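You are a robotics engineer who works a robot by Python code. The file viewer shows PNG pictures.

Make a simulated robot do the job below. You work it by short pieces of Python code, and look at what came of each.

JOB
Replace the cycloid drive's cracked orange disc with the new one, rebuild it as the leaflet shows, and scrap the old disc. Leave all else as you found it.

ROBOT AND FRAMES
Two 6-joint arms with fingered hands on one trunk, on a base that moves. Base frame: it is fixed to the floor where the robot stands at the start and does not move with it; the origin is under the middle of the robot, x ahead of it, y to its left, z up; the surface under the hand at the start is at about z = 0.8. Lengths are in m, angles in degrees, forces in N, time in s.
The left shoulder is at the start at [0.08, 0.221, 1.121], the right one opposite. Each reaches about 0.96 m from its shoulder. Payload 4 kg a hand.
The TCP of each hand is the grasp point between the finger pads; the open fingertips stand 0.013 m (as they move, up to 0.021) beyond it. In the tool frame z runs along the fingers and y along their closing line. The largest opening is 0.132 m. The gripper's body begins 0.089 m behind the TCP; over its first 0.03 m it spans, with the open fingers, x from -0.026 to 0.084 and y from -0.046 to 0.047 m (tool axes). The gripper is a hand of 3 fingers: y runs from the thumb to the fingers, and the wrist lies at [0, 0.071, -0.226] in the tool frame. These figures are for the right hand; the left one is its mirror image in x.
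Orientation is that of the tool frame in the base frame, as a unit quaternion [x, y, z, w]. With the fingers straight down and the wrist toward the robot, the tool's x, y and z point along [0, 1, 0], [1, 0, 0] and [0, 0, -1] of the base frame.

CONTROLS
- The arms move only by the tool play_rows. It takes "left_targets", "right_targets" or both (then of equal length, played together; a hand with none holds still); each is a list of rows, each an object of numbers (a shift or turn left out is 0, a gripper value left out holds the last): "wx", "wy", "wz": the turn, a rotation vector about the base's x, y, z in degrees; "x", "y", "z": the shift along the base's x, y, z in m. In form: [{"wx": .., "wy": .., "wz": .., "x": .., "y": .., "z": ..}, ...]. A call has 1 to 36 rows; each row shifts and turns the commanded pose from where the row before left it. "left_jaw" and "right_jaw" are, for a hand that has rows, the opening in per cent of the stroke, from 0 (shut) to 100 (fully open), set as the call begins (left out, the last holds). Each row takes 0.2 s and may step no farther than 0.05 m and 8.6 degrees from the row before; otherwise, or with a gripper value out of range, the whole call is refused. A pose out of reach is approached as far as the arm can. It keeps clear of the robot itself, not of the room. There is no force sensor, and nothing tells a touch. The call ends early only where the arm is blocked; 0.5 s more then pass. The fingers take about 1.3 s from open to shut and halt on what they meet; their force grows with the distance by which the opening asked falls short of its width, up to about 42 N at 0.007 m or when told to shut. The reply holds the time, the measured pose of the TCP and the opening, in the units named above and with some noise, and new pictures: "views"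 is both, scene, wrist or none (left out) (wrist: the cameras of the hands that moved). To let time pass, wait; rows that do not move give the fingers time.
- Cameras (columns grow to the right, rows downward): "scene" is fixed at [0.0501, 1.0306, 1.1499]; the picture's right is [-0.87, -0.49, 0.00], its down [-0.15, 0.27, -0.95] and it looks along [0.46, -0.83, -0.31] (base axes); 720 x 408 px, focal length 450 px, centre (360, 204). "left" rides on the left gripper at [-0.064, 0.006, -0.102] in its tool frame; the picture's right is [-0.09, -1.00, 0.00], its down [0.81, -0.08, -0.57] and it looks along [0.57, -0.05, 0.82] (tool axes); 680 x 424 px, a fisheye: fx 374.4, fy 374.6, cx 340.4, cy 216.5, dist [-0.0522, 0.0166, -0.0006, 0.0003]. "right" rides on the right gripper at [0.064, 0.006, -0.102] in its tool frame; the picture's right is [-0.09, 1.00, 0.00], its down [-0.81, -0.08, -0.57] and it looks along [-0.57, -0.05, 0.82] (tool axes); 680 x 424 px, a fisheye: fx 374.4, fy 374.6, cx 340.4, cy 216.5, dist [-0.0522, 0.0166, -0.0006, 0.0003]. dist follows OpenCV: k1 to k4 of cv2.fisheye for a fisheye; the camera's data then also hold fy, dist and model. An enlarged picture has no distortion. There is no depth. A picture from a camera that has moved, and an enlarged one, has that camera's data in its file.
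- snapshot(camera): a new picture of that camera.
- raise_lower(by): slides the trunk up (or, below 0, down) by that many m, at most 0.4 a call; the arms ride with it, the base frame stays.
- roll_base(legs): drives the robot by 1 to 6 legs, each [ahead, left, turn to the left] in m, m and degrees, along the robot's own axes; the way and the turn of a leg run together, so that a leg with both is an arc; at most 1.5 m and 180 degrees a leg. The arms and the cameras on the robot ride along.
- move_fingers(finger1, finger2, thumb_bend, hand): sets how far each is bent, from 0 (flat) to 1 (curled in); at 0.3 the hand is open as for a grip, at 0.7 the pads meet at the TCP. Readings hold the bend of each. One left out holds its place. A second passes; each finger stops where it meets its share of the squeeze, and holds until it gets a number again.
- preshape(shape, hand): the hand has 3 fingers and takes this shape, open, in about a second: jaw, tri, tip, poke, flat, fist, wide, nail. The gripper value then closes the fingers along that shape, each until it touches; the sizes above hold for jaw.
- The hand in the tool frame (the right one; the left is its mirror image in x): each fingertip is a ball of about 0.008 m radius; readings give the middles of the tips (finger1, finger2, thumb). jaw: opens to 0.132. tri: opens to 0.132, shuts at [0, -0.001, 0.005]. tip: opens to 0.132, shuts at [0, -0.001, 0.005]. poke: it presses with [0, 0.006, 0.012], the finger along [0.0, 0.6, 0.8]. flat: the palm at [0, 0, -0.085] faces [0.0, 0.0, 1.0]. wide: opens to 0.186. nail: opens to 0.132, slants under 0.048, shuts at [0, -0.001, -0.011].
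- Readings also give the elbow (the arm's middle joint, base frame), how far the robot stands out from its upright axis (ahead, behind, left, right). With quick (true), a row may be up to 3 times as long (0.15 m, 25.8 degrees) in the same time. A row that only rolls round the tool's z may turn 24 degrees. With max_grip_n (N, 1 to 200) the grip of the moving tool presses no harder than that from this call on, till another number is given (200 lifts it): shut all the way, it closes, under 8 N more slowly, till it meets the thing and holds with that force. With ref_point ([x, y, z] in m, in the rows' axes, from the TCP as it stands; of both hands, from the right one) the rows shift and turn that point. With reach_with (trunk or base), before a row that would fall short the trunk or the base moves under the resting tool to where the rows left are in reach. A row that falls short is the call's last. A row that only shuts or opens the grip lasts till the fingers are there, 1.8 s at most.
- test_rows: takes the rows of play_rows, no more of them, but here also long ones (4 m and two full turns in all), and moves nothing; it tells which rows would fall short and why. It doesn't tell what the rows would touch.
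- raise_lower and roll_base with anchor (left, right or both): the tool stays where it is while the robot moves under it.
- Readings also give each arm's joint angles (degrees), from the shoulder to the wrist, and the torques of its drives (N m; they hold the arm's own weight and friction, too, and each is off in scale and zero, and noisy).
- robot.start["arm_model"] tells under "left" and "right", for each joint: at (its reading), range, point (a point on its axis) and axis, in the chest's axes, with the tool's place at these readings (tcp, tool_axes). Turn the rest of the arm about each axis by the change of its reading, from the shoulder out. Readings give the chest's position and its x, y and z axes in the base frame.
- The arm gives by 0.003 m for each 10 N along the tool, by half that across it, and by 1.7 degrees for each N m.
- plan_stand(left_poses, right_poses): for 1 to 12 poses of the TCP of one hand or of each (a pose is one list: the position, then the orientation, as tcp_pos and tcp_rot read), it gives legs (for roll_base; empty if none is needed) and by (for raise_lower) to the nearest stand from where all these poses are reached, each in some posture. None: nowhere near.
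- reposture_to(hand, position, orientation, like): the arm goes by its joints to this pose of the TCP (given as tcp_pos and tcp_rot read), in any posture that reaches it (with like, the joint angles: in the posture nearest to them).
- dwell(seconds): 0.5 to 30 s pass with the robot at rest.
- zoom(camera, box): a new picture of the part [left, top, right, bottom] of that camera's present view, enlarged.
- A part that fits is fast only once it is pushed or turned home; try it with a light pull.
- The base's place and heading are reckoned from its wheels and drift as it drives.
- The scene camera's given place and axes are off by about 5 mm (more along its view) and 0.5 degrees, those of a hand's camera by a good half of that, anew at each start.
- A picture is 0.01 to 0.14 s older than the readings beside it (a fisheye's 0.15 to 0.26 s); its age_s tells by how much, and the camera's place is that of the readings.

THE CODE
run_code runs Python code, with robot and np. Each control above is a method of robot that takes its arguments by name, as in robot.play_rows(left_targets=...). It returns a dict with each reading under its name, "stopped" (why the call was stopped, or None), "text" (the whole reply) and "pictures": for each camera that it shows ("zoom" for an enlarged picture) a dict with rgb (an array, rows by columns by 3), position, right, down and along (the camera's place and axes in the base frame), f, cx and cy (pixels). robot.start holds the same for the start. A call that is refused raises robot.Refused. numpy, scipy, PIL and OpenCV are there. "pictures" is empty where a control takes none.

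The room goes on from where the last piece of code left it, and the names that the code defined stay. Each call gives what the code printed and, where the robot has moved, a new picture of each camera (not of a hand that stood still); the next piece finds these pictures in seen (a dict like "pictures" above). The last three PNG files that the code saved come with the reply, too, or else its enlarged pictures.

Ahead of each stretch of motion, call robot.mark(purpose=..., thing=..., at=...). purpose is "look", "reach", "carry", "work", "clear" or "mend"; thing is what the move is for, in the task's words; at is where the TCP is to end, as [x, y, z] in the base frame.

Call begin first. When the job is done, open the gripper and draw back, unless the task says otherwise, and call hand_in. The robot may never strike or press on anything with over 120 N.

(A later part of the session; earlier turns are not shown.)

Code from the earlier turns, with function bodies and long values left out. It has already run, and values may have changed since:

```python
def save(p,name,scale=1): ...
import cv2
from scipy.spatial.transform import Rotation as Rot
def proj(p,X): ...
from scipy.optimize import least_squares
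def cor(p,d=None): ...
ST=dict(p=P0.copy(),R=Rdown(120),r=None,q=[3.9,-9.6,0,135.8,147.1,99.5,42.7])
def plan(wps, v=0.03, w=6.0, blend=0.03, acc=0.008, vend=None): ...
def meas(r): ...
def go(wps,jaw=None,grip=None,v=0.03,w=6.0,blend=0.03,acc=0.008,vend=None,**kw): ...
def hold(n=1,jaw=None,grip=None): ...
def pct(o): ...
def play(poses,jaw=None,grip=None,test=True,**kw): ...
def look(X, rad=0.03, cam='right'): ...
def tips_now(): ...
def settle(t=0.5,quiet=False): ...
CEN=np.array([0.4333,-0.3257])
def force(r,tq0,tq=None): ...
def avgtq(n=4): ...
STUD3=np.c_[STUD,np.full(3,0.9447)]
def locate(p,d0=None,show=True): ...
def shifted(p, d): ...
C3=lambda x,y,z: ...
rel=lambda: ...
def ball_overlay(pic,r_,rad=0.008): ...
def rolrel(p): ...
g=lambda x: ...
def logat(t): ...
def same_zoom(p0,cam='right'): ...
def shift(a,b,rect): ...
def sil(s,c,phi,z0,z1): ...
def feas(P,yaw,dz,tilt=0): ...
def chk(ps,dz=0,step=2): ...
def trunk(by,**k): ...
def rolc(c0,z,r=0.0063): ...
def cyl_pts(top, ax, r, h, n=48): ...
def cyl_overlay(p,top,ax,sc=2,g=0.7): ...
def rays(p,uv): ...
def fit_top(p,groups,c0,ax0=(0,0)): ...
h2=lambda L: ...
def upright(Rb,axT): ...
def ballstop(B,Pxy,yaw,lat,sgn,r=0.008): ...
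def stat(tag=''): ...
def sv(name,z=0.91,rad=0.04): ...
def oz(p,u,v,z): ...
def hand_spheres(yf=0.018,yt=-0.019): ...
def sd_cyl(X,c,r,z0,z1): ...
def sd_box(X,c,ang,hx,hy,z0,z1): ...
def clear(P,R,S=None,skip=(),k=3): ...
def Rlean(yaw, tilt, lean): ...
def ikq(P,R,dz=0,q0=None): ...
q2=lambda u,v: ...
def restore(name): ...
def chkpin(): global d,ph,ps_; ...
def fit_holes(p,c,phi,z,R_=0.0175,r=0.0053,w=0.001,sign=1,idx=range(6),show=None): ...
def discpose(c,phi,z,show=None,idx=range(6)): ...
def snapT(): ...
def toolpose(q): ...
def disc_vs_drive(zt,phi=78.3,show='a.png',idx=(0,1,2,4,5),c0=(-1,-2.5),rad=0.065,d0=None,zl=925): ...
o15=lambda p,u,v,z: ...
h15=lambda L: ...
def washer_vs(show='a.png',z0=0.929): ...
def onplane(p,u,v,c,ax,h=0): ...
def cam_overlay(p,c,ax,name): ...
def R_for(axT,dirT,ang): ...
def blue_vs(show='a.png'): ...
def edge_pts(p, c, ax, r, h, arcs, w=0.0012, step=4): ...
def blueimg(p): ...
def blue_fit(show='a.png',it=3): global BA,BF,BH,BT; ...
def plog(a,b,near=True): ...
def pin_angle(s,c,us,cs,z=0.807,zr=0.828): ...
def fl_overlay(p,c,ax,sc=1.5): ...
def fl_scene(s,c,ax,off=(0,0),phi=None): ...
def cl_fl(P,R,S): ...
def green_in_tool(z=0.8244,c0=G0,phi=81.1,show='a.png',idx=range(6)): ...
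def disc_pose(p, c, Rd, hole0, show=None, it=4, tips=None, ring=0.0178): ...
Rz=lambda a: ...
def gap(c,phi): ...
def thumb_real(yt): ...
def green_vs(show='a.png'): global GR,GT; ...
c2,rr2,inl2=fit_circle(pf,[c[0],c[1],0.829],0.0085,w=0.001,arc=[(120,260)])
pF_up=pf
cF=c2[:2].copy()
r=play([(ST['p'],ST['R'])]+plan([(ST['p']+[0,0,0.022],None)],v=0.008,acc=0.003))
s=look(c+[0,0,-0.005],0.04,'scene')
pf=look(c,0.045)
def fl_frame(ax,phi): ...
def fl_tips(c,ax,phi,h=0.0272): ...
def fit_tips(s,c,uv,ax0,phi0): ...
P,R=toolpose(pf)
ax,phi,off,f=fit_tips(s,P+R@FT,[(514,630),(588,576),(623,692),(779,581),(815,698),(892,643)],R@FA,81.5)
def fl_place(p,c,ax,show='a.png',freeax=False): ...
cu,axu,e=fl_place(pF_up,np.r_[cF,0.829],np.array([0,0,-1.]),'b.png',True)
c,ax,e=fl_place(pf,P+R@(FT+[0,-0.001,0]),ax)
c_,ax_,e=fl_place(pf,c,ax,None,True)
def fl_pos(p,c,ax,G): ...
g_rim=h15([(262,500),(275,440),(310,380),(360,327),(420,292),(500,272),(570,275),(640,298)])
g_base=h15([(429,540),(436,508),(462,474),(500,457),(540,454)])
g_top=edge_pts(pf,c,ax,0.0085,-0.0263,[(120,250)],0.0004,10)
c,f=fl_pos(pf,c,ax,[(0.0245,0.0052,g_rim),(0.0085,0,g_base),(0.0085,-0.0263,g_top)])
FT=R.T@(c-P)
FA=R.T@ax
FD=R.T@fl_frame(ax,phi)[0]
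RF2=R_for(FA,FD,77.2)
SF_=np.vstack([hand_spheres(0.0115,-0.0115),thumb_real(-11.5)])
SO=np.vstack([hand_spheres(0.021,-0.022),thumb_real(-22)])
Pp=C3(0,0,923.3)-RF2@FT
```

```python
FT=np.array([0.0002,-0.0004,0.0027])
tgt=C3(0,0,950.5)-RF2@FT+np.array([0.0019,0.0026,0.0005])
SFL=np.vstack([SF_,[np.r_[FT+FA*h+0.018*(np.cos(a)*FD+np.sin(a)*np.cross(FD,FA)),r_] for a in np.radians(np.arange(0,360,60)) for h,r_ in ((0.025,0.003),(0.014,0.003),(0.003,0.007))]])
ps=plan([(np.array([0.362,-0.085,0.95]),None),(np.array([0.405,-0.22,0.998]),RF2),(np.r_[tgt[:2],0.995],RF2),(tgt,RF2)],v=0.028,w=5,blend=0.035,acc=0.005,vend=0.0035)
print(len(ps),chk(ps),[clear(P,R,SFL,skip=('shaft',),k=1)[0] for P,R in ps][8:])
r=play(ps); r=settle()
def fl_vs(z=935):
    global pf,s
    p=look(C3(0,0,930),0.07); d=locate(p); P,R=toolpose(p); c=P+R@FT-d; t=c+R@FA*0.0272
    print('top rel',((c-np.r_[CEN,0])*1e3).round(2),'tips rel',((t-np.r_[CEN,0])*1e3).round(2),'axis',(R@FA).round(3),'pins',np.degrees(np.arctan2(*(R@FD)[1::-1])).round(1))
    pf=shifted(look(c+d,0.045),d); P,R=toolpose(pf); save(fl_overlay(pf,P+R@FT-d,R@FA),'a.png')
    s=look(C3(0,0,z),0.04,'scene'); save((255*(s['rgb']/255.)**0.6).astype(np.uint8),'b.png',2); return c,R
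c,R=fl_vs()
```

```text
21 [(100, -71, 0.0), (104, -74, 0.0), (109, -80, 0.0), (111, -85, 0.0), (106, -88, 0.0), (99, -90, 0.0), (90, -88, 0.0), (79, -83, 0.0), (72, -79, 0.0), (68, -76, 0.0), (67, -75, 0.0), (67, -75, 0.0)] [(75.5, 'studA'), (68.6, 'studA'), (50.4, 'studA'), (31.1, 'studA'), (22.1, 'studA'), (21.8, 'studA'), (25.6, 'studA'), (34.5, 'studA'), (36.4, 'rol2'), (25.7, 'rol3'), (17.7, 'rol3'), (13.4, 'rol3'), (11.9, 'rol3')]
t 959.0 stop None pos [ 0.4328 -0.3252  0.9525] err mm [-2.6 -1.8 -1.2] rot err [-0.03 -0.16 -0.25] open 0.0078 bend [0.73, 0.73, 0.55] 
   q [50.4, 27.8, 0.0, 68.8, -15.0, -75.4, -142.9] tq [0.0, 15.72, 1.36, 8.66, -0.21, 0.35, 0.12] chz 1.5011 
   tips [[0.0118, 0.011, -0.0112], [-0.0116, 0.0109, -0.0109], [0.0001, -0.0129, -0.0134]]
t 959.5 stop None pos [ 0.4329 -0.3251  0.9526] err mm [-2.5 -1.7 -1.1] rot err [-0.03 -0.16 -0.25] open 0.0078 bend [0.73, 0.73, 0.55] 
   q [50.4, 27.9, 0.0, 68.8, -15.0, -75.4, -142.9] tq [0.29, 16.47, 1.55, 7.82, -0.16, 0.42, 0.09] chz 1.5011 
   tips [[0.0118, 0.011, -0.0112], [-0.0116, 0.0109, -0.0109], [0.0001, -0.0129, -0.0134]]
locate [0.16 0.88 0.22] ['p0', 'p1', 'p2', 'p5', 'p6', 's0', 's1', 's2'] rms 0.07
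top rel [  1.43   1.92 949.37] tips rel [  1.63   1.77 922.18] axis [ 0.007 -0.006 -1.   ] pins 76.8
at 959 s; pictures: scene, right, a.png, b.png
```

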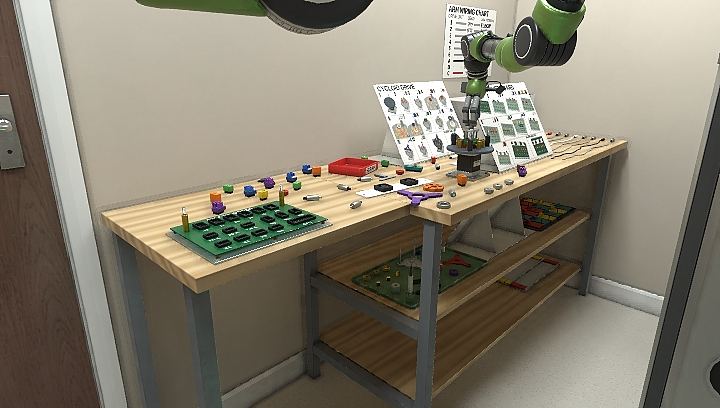

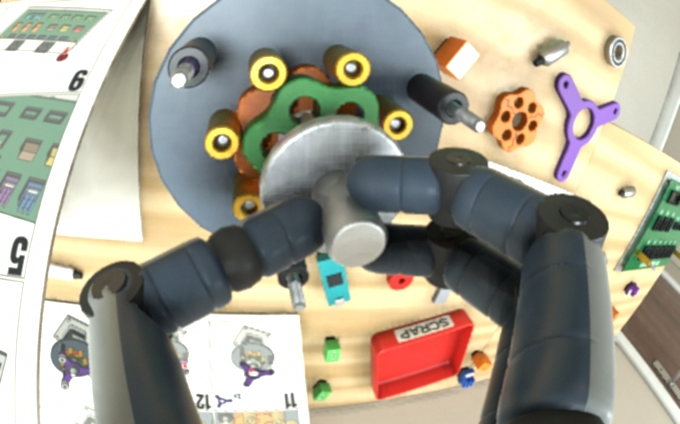

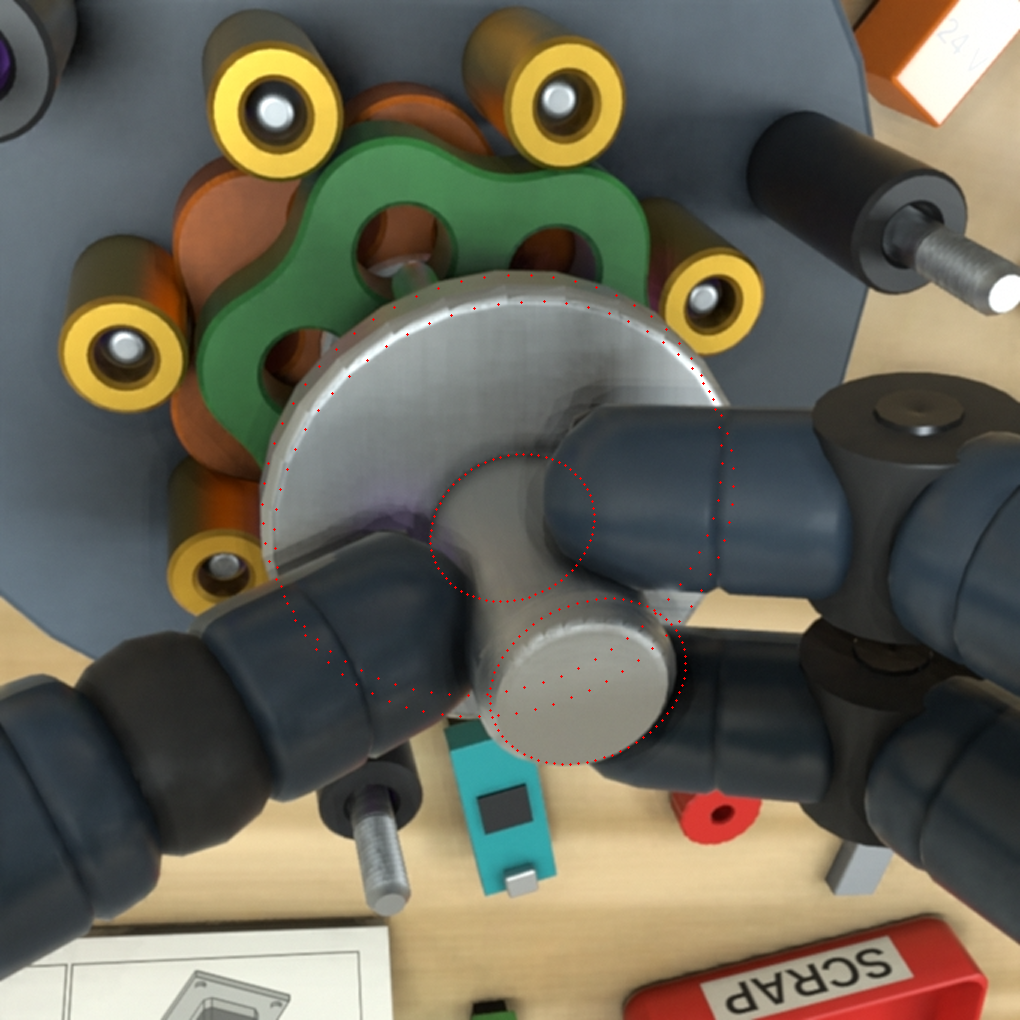

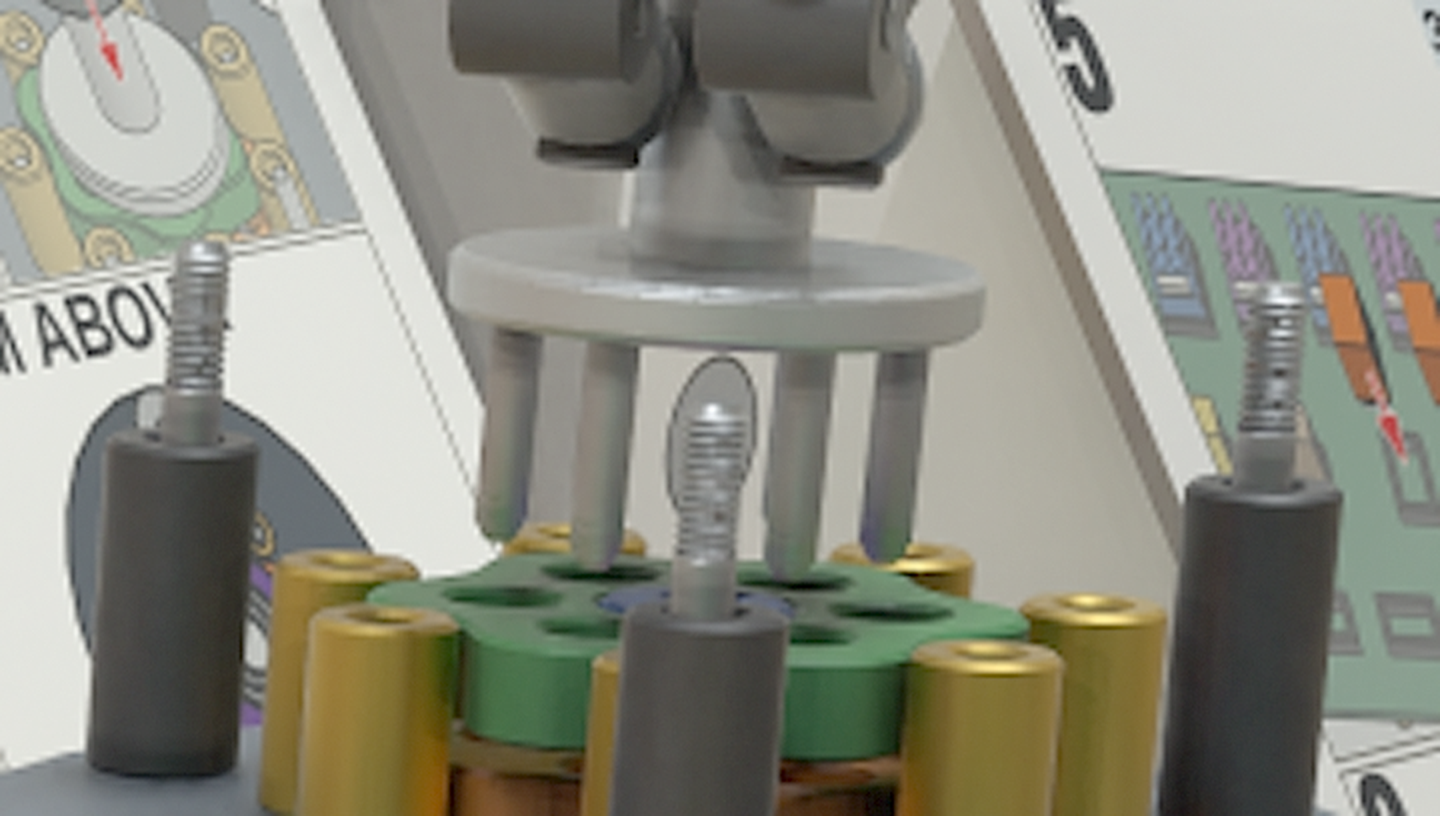

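```python
def scene_off(s,obs):
    return (np.array(obs)-(proj(s,np.array(STUD3))*2+0.5)).mean(0)
def fl_joint(pf,s,c,ax,phi,G,tipuv,offs,rimx=None):
    tipuv=np.array(tipuv,float); O=pf['position']
    w=proj(s,fl_tips(c,ax,phi))*2+0.5+offs; w+=tipuv.mean(0)-w[[np.linalg.norm(w-u,axis=1).argmin() for u in tipuv]].mean(0); idx=[np.linalg.norm(w-u,axis=1).argmin() for u in tipuv]
    def res(x):
        cc=x[:3]/1e3; a=np.array([x[3],x[4],-1]); a/=np.linalg.norm(a); out=[]
        for r_,h,uv in G:
            D=rays(pf,uv); k=cc+a*h; X=O+D*(((k-O)@a)/(D@a))[:,None]; out+=list((np.linalg.norm(X-k,axis=1)-r_)*1e3*(3/np.sqrt(len(uv))))
        t=proj(s,fl_tips(cc,a,x[5]))[idx]*2+0.5+offs-tipuv; t[:,1]-=t[:,1].mean()*0.7
        return np.r_[out,t.ravel()/10.6*2]
    r_=least_squares(res,np.r_[c*1e3,ax[:2],phi],x_scale=[1,1,1,.02,.02,1],loss='soft_l1',f_scale=0.3); a=np.array([r_.x[3],r_.x[4],-1]); return r_.x[:3]/1e3,a/np.linalg.norm(a),r_.x[5],r_.fun,idx
offs=scene_off(s,[(716,407),(203,246),(1280,286)]); print(offs)
g_rim=h15([(260,510),(272,445),(305,383),(360,324),(420,289),(500,271),(570,275),(640,297),(700,355)])
g_top=h15([(480,690),(488,728),(515,755),(560,764),(610,755),(652,726),(672,690),(672,655)])
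c2,ax,phi,f,idx=fl_joint(pf,s,c,R@FA,76.8,[(0.0245,0.0052,g_rim),(0.0085,-0.0263,g_top)],[(501,541),(592,571),(788,581),(885,563)],offs)
print(idx,((c2-np.r_[CEN,0])*1e3).round(2),ax.round(3),phi,'tips',((c2+ax*0.0272-np.r_[CEN,0])*1e3).round(2),f.round(1))
save(fl_overlay(pf,c2,ax),'a.png'); save(fl_scene(s,c2,ax,offs,phi),'b.png')
```

```text
[1.207  3.6265]
[5, 0, 1, 2] [  1.1    2.04 949.4 ] [ 0.001  0.03  -1.   ] 75.22072230599161 tips [  1.13   2.85 922.21] [ 0.4  0.1 -0.1  0.   0.2  0.1  0.1  0.5  0.4 -0.1 -0.   0.2  0.1  0.3
  0.2 -0.1 -0.4 -0.1  0.1  0.1 -0.5 -0.1 -0.3  0.2 -0.1]
at 959 s; pictures: a.png, b.png
```

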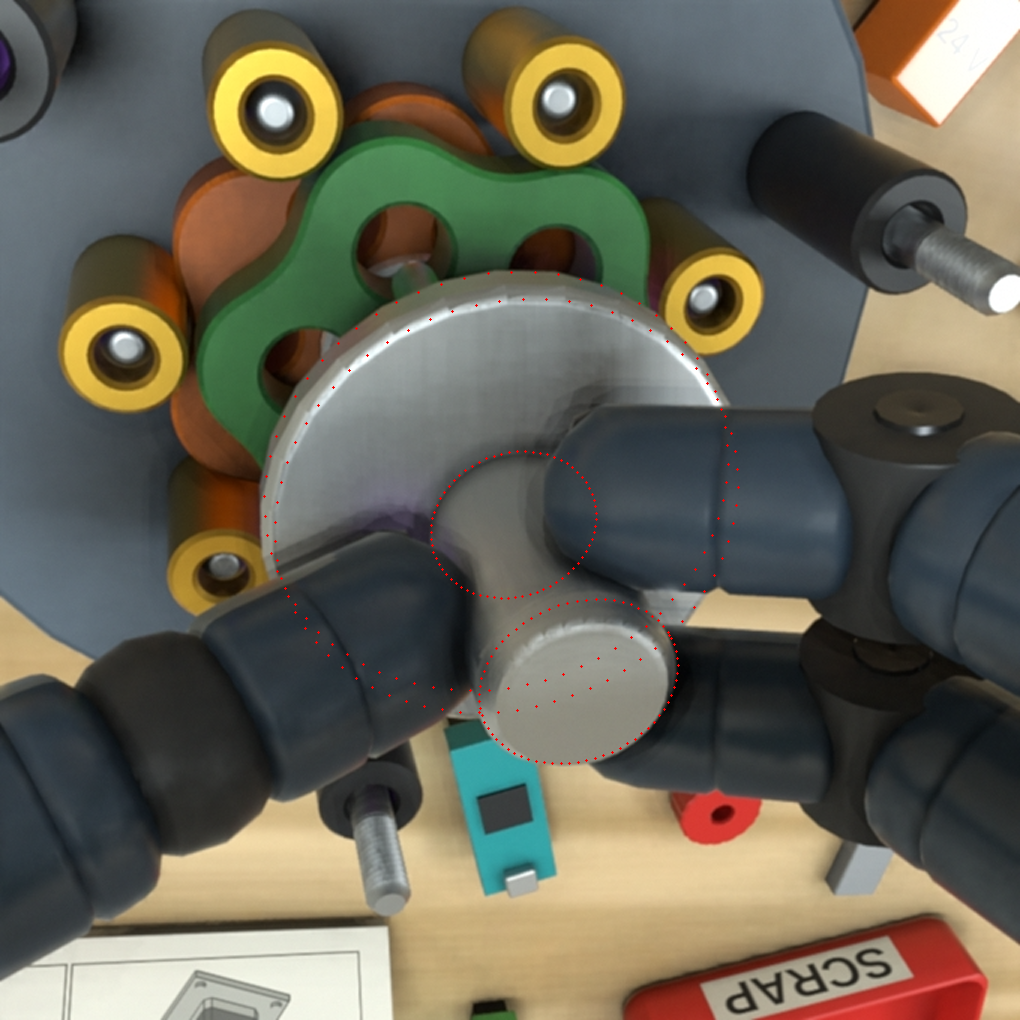

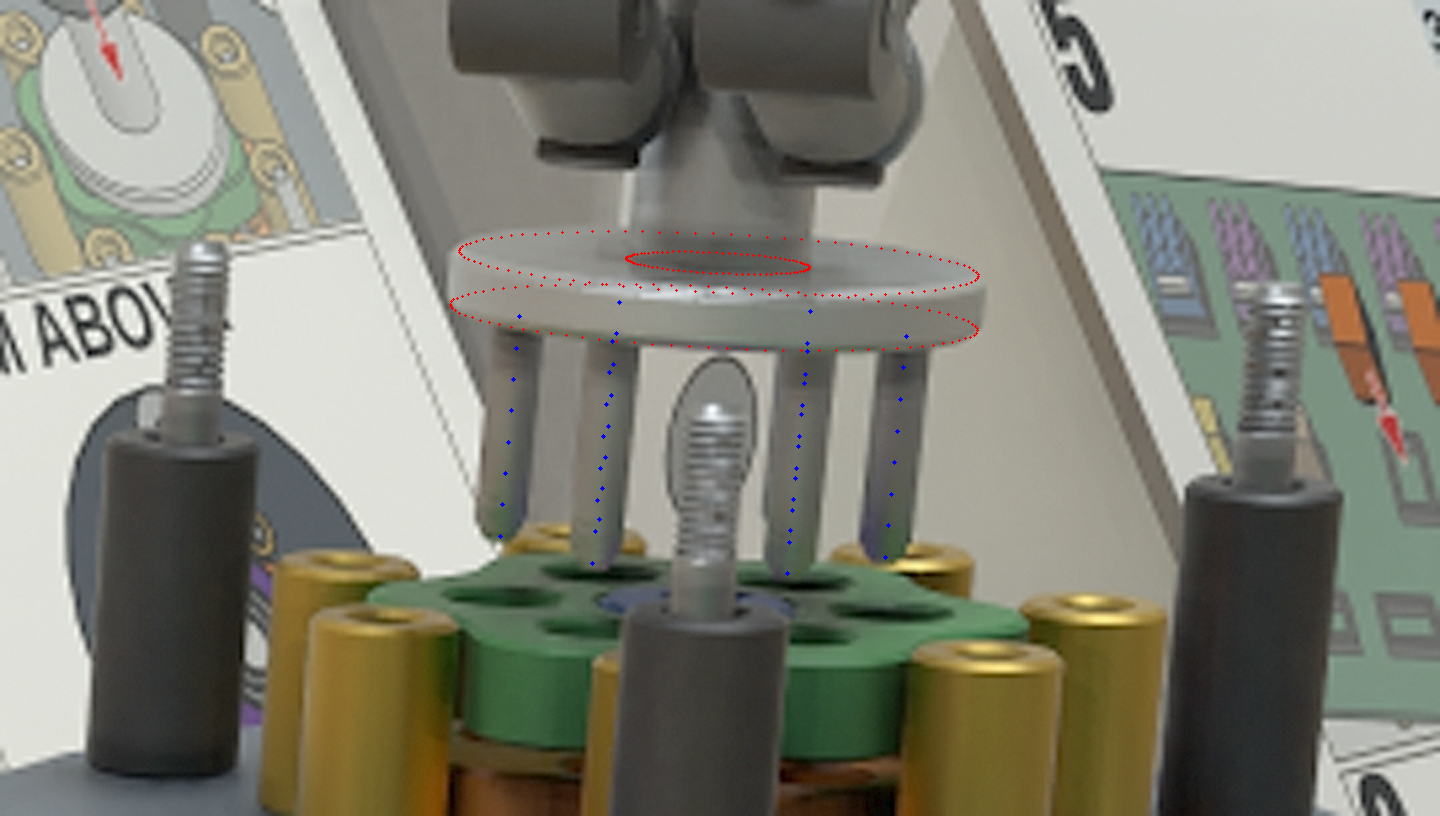

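```python
P,R=toolpose(pf); d_=np.array(pf['position'])-np.array(cor(pf['raw'])['position']); P=P+d_
FT=R.T@(c2-P); FA=R.T@ax; FD=R.T@fl_frame(ax,phi)[0]; print(FT*1e3,FA)
Rn=R_for(FA,FD,77.2); dR=Rn@R.T; dP=(C3(0.1,0.3,947)-Rn@FT)-P; print(np.degrees(Rot.from_matrix(dR).as_rotvec()),dP*1e3)
r=go([(ST['p']+dP,dR@ST['R'])],v=0.003,w=1.5,acc=0.0012); r=settle()
c,R=fl_vs()
```

```text
[ 0.5189 -0.2592  2.7108] [ 0.0048 -0.21    0.9777]
[-1.711   0.0347  1.9852] [-0.991  -1.645  -2.3861]
t 960.6 stop None pos [ 0.4335 -0.3275  0.9525] err mm [-0.9 -2.5  1.2] rot err [ 0.09 -0.49 -0.29] open 0.0078 bend [0.73, 0.73, 0.55] 
   q [50.3, 27.1, 0.0, 69.8, -15.3, -73.9, -144.6] tq [-0.06, 15.61, 1.73, 8.79, -0.07, 0.51, 0.05] chz 1.5011 
   tips [[0.0118, 0.011, -0.0112], [-0.0116, 0.0109, -0.0109], [0.0001, -0.0129, -0.0134]]
t 961.1 stop None pos [ 0.4334 -0.3275  0.9523] err mm [-1.  -2.5  1. ] rot err [ 0.09 -0.49 -0.29] open 0.0078 bend [0.73, 0.73, 0.55] 
   q [50.3, 27.0, 0.0, 69.8, -15.3, -73.9, -144.6] tq [0.67, 15.51, 1.21, 8.3, -0.19, 0.4, 0.09] chz 1.5011 
   tips [[0.0118, 0.011, -0.0112], [-0.0116, 0.0109, -0.0109], [0.0001, -0.0129, -0.0134]]
locate [-0.1   1.2   0.84] ['p0', 'p1', 'p2', 'p4', 'p5', 'p6', 's0', 's1', 's2'] rms 0.07
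top rel [  0.25  -0.17 947.76] tips rel [  0.31   0.02 920.56] axis [ 0.002  0.007 -1.   ] pins 77.2
at 961 s; pictures: scene, a.png, b.png
```

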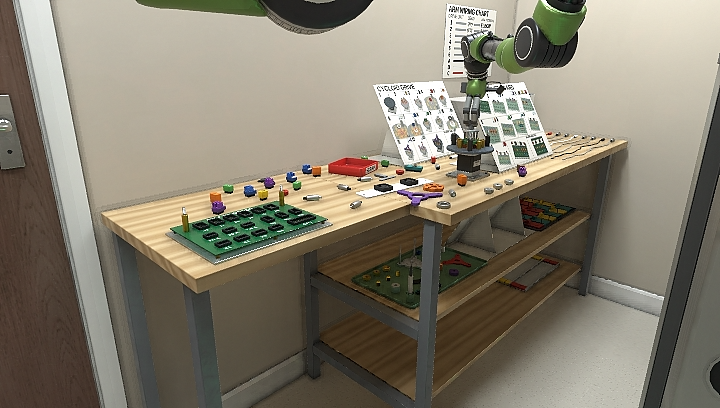

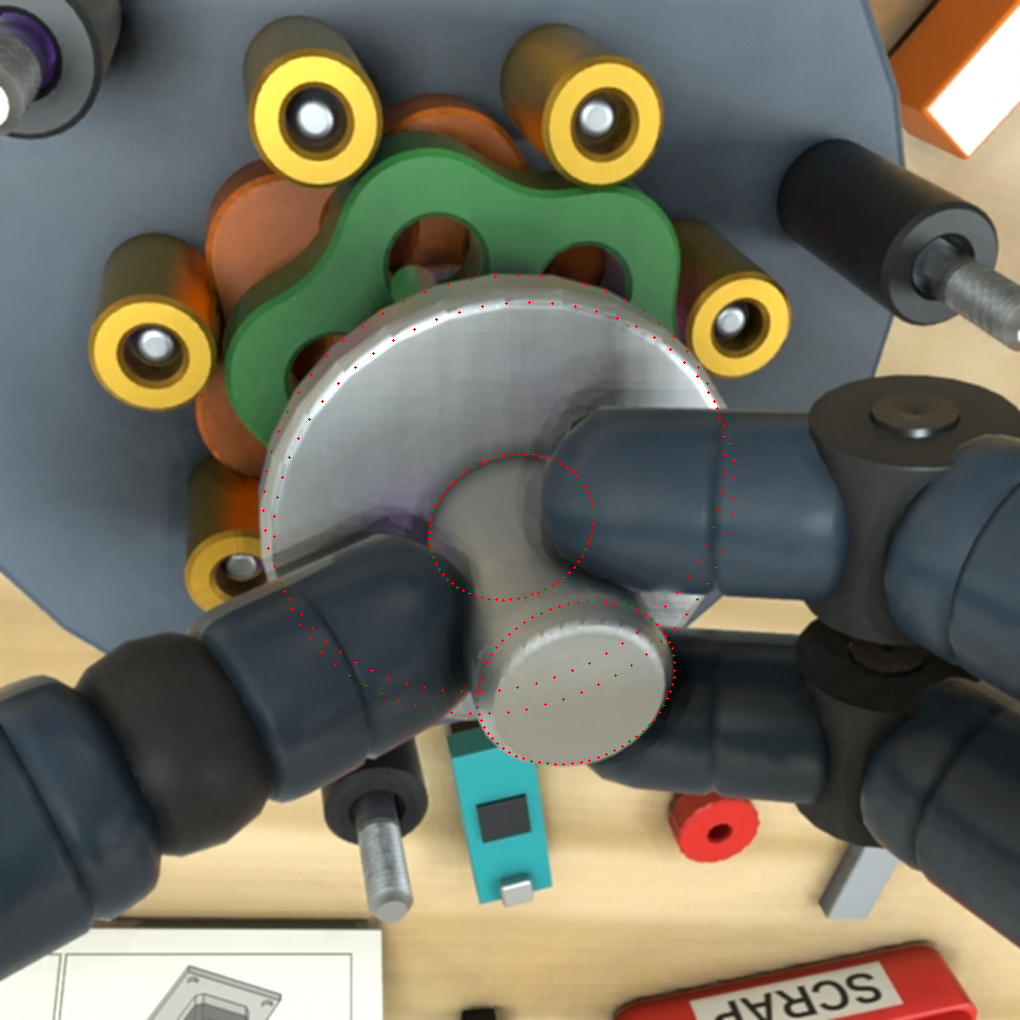

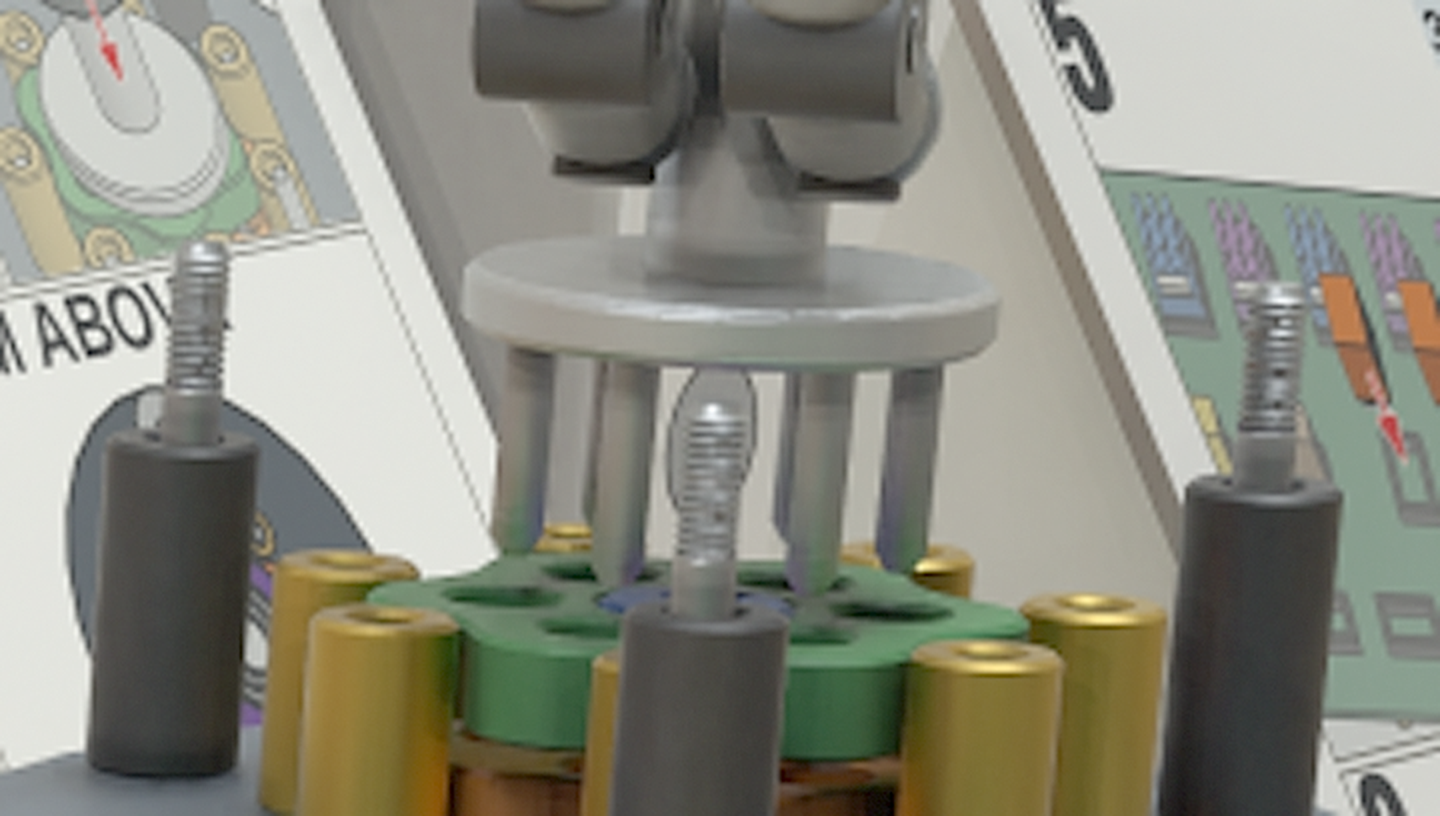

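```python
freeD=avgtq(1)
r=trunk(-0.013); F=force(r,freeD)[0]; print(F)
if F[2]<4.5:
    r=trunk(-0.008); F=force(r,freeD)[0]; print(F)
c,R=fl_vs(925)
```

```text
t 962.6 stop None pos [ 0.4315 -0.3273  0.9381] err mm [-2.9 -2.3 -0.2] rot err [ 0.09 -0.49 -0.29] open 0.0044 bend [0.74, 0.74, 0.56] 
   q [50.3, 27.1, 0.0, 69.8, -15.3, -73.9, -144.6] tq [0.11, 15.63, 1.43, 8.0, -0.22, 0.53, 0.06] chz 1.4887 
   tips [[0.0114, 0.0085, -0.0121], [-0.0115, 0.0091, -0.0108], [-0.0002, -0.011, -0.012]]
[0.1 0.5 1.1]
t 963.4 stop None pos [ 0.4337 -0.3271  0.9291] err mm [-0.7 -2.1 -1.2] rot err [ 0.09 -0.49 -0.29] open 0.0044 bend [0.74, 0.74, 0.56] 
   q [50.3, 27.1, 0.0, 69.8, -15.3, -73.9, -144.6] tq [-0.32, 16.19, 1.56, 8.23, -0.21, 0.47, 0.1] chz 1.4816 
   tips [[0.0119, 0.0092, -0.0103], [-0.0115, 0.0091, -0.0108], [-0.0002, -0.011, -0.012]]
[-0.   0.1  0.1]
locate [ 0.15 -1.13  0.61] ['p0', 'p1', 'p2', 'p6', 's0', 's1', 's2'] rms 0.06
top rel [ -0.05   0.09 927.3 ] tips rel [  0.03   0.2  900.1 ] axis [ 0.003  0.004 -1.   ] pins 77.1
at 963 s; pictures: scene, right, left, a.png, b.png
```

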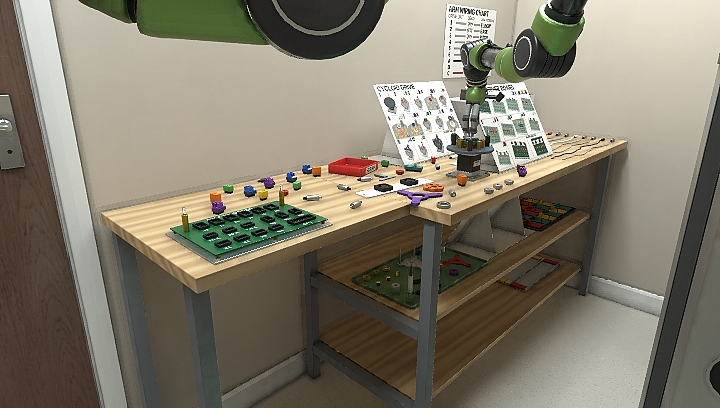

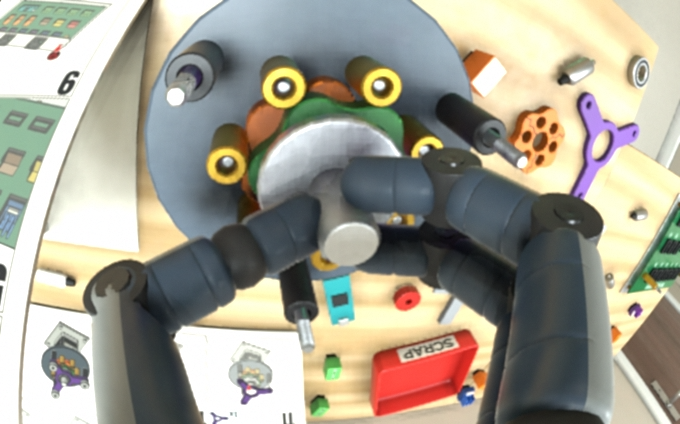

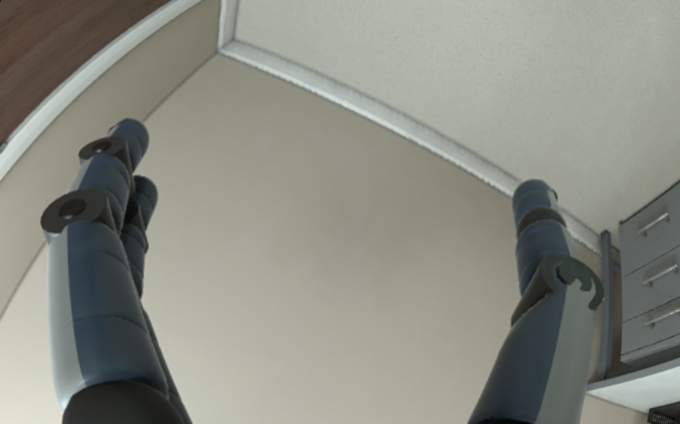

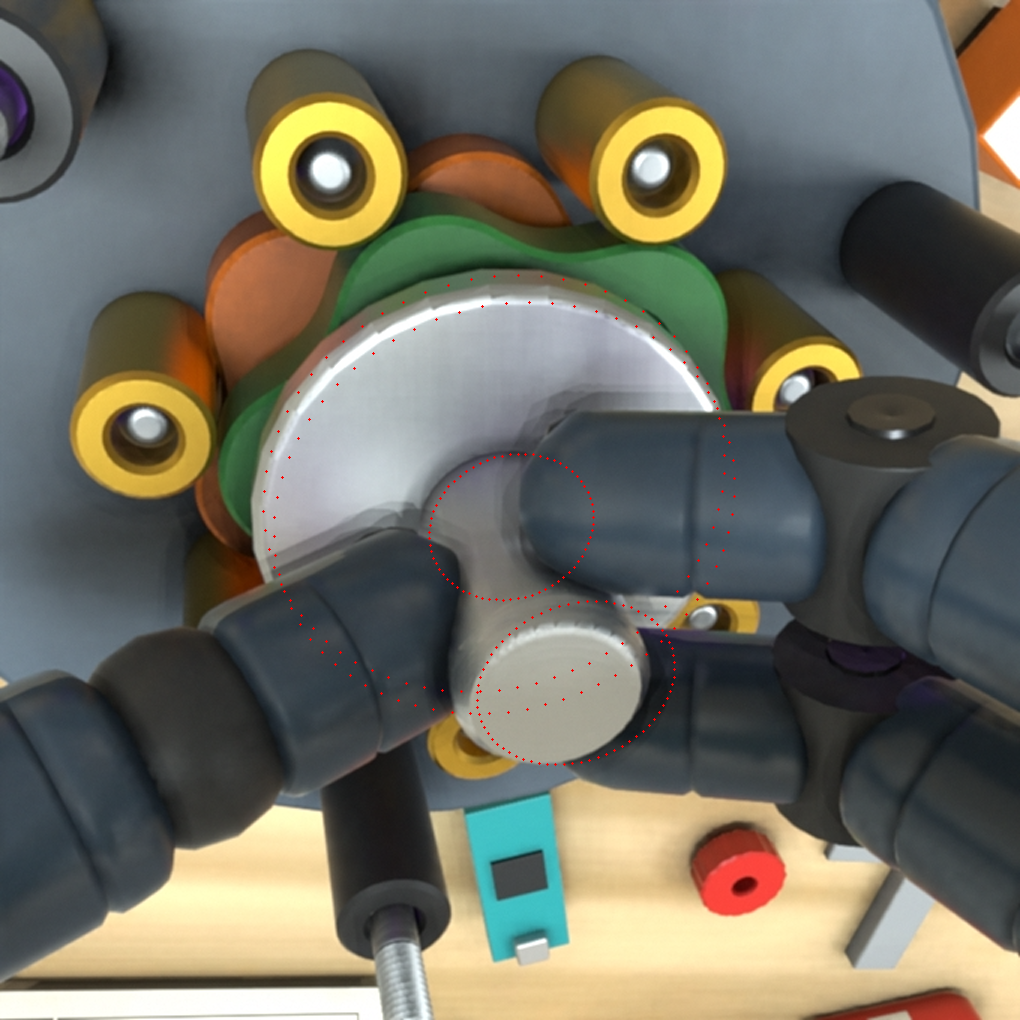

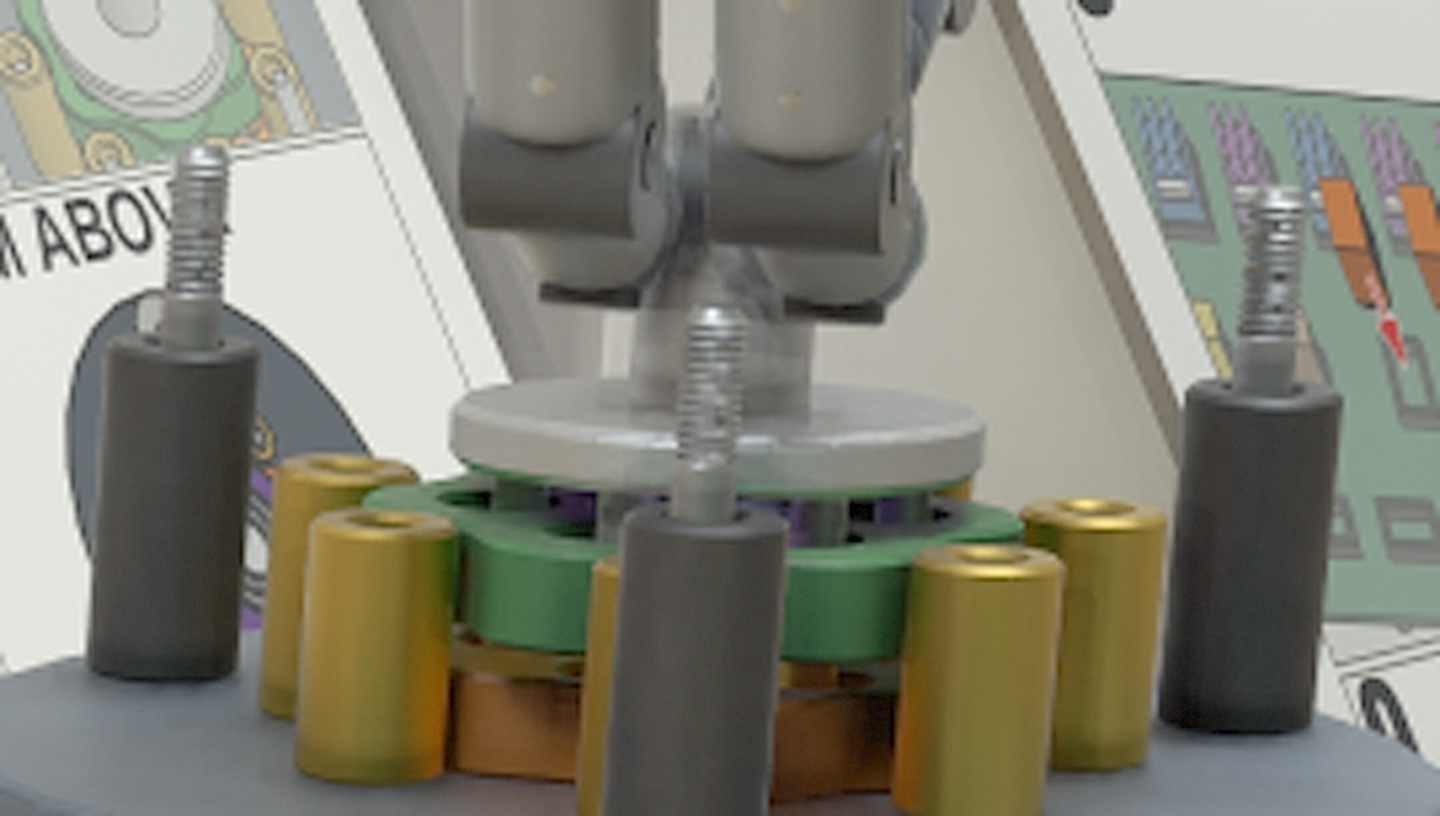

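```python
r=trunk(-0.0035); print(force(r,freeD)[0])
robot.mark(purpose='clear',thing='output flange',at=list(map(float,C3(0,0,975))))
r=hold(2,jaw=pct(0.024)); r=settle()
p=look(C3(0,0,930),0.06); d=locate(p); q=shifted(p,d); save(fl_overlay(q,C3(0,0,923.3),np.array([0,0,-1.])),'a.png'); im=sv('b.png',0.925,0.04)
```

```text
t 964.3 stop None pos [ 0.4323 -0.3276  0.9277] err mm [-2.1 -2.6  0.9] rot err [ 0.09 -0.49 -0.29] open 0.0 bend [0.78, 0.78, 0.61] 
   q [50.4, 27.1, 0.0, 69.7, -15.3, -73.8, -144.6] tq [-0.42, 14.53, 1.24, 6.94, 0.17, 0.11, 0.16] chz 1.478 
   tips [[0.0124, 0.002, -0.0138], [-0.0119, 0.0008, -0.0145], [-0.0006, -0.0025, -0.0173]]
[-0.2 -1.7  2.4]
t 966.0 stop None pos [ 0.4324 -0.3368  0.9313] err mm [ -2.  -11.8   4.5] rot err [-0.14 -0.62 -0.3 ] open 0.0245 bend [0.7, 0.7, 0.48] 
   q [50.7, 27.9, 0.0, 69.2, -15.0, -73.8, -144.9] tq [-5.69, 3.16, 1.55, 1.25, 2.38, -3.47, 0.07] chz 1.4776 
   tips [[0.0119, 0.0194, -0.013], [-0.0118, 0.0191, -0.0127], [-0.0002, -0.021, -0.0112]]
t 966.5 stop None pos [ 0.4337 -0.3363  0.933 ] err mm [ -0.7 -11.3   6.2] rot err [-0.14 -0.62 -0.3 ] open 0.0233 bend [0.69, 0.69, 0.48] 
   q [50.7, 28.1, 0.0, 69.2, -15.0, -73.9, -145.0] tq [-6.09, 2.54, 1.37, 0.57, 2.59, -3.79, 0.05] chz 1.4777 
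   tips [[0.0123, 0.0188, -0.0112], [-0.012, 0.0192, -0.0108], [-0.0002, -0.021, -0.0112]]
locate [-0.95 -0.19 -0.16] ['p0', 'p1', 'p2', 's0', 's2'] rms 0.07
at 966 s; pictures: scene, right, a.png, b.png
```

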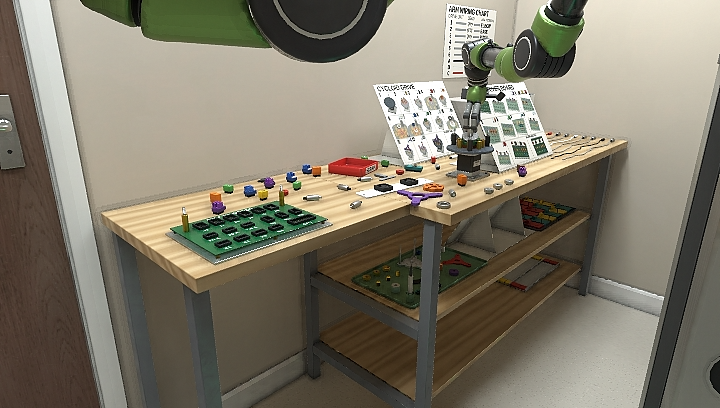

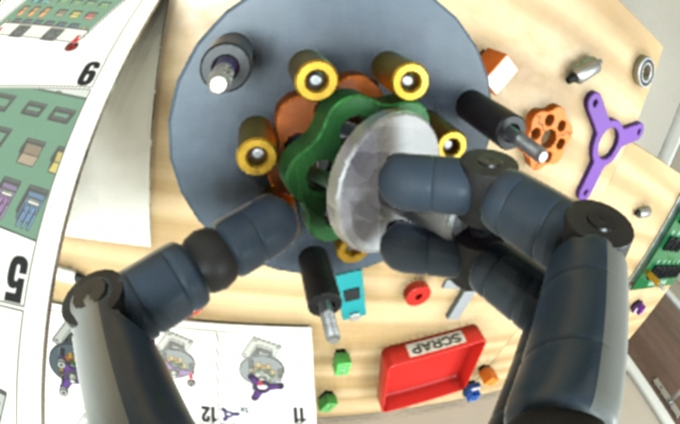

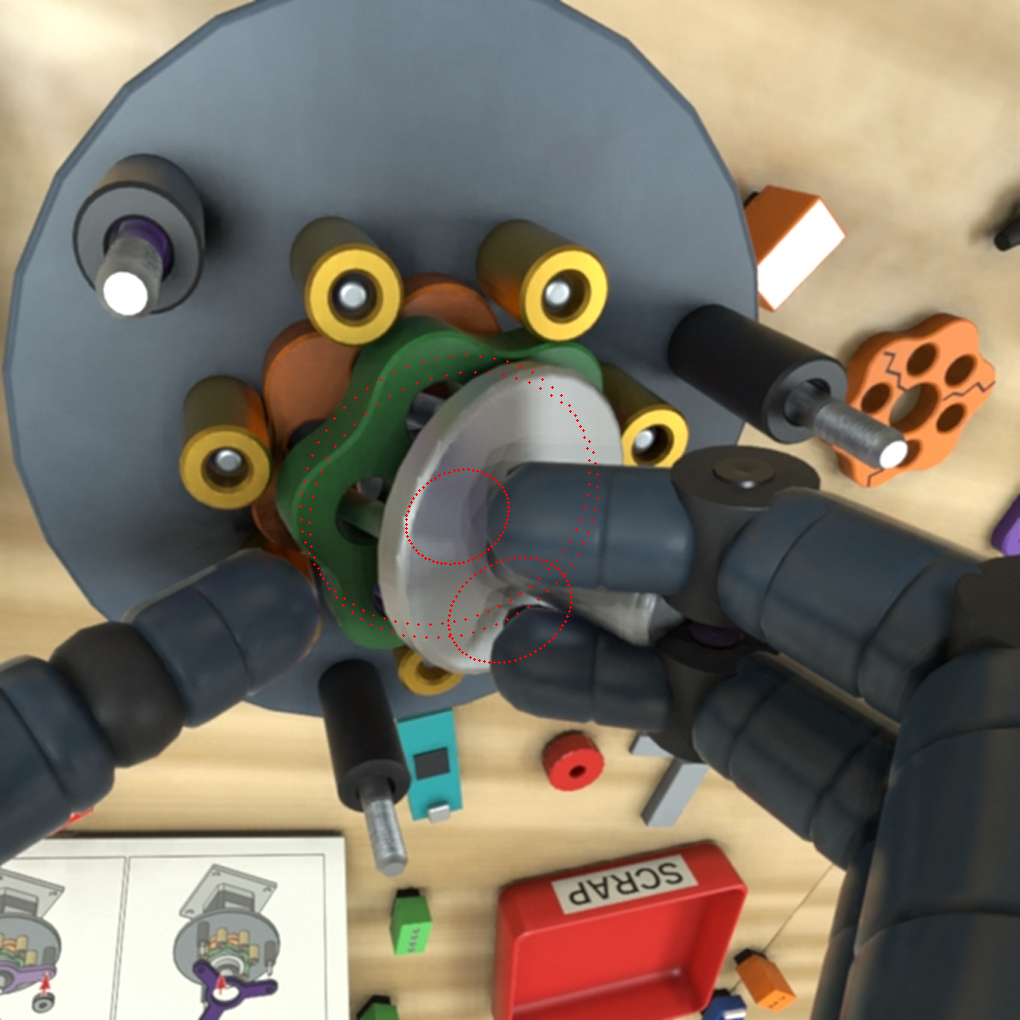

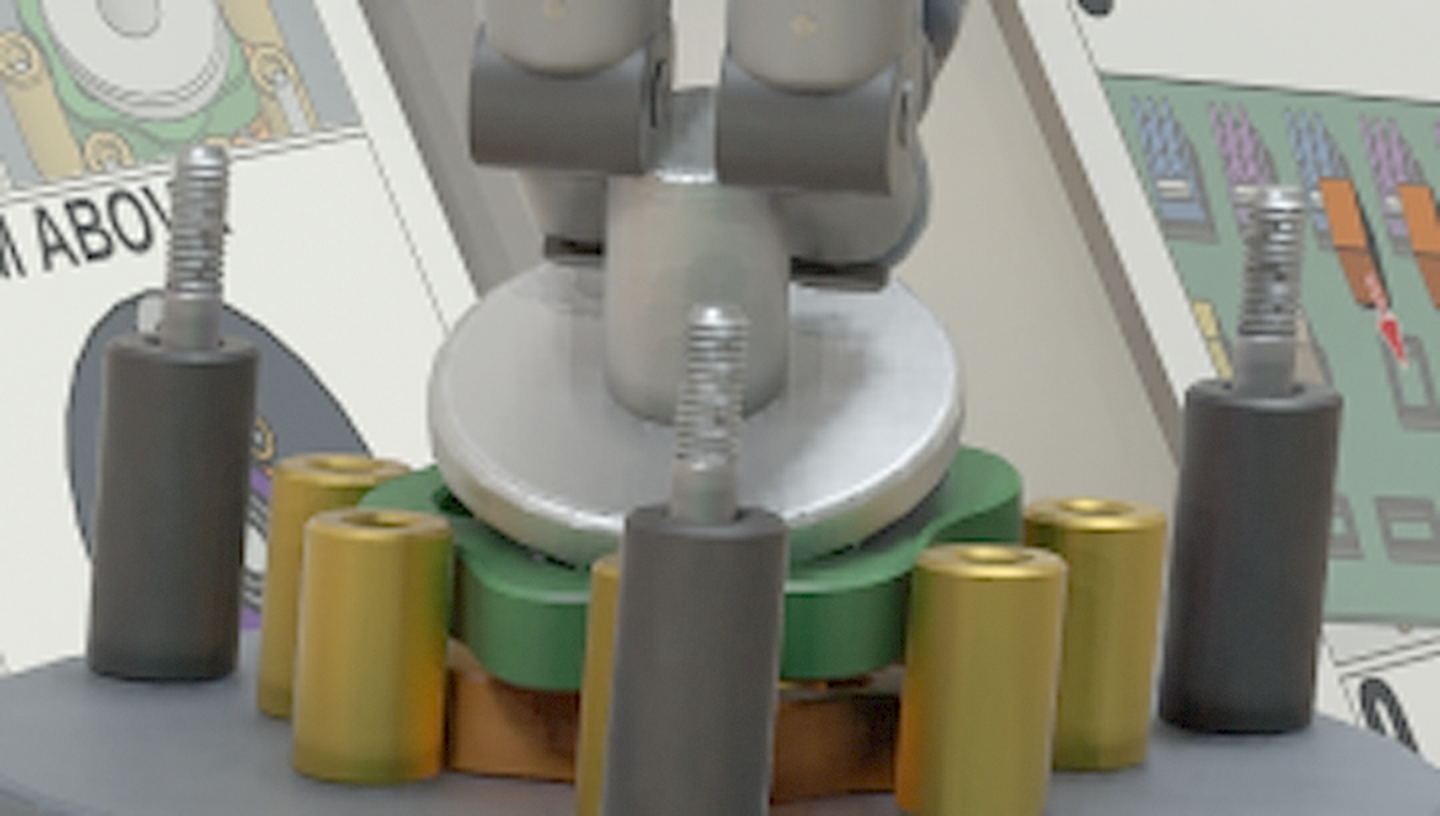

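```python
import inspect
im=sv('s1.png',0.93,0.05)
p=cor(robot.snapshot(camera='right')['pictures']['right']); save(p['rgb'],'h0.png',2)
z=look(np.array([CEN[0],CEN[1]+0.005,0.935]),0.05); save(z['rgb'],'h1.png',2)
print(p['position'], tips_now())
```

```text
[ 0.3715 -0.3577  1.0292] [[ 0.4198 -0.3215  0.9478]
 [ 0.444  -0.3188  0.9477]
 [ 0.436  -0.3591  0.9395]]
at 966 s; pictures: s1.png, h0.png, h1.png
```

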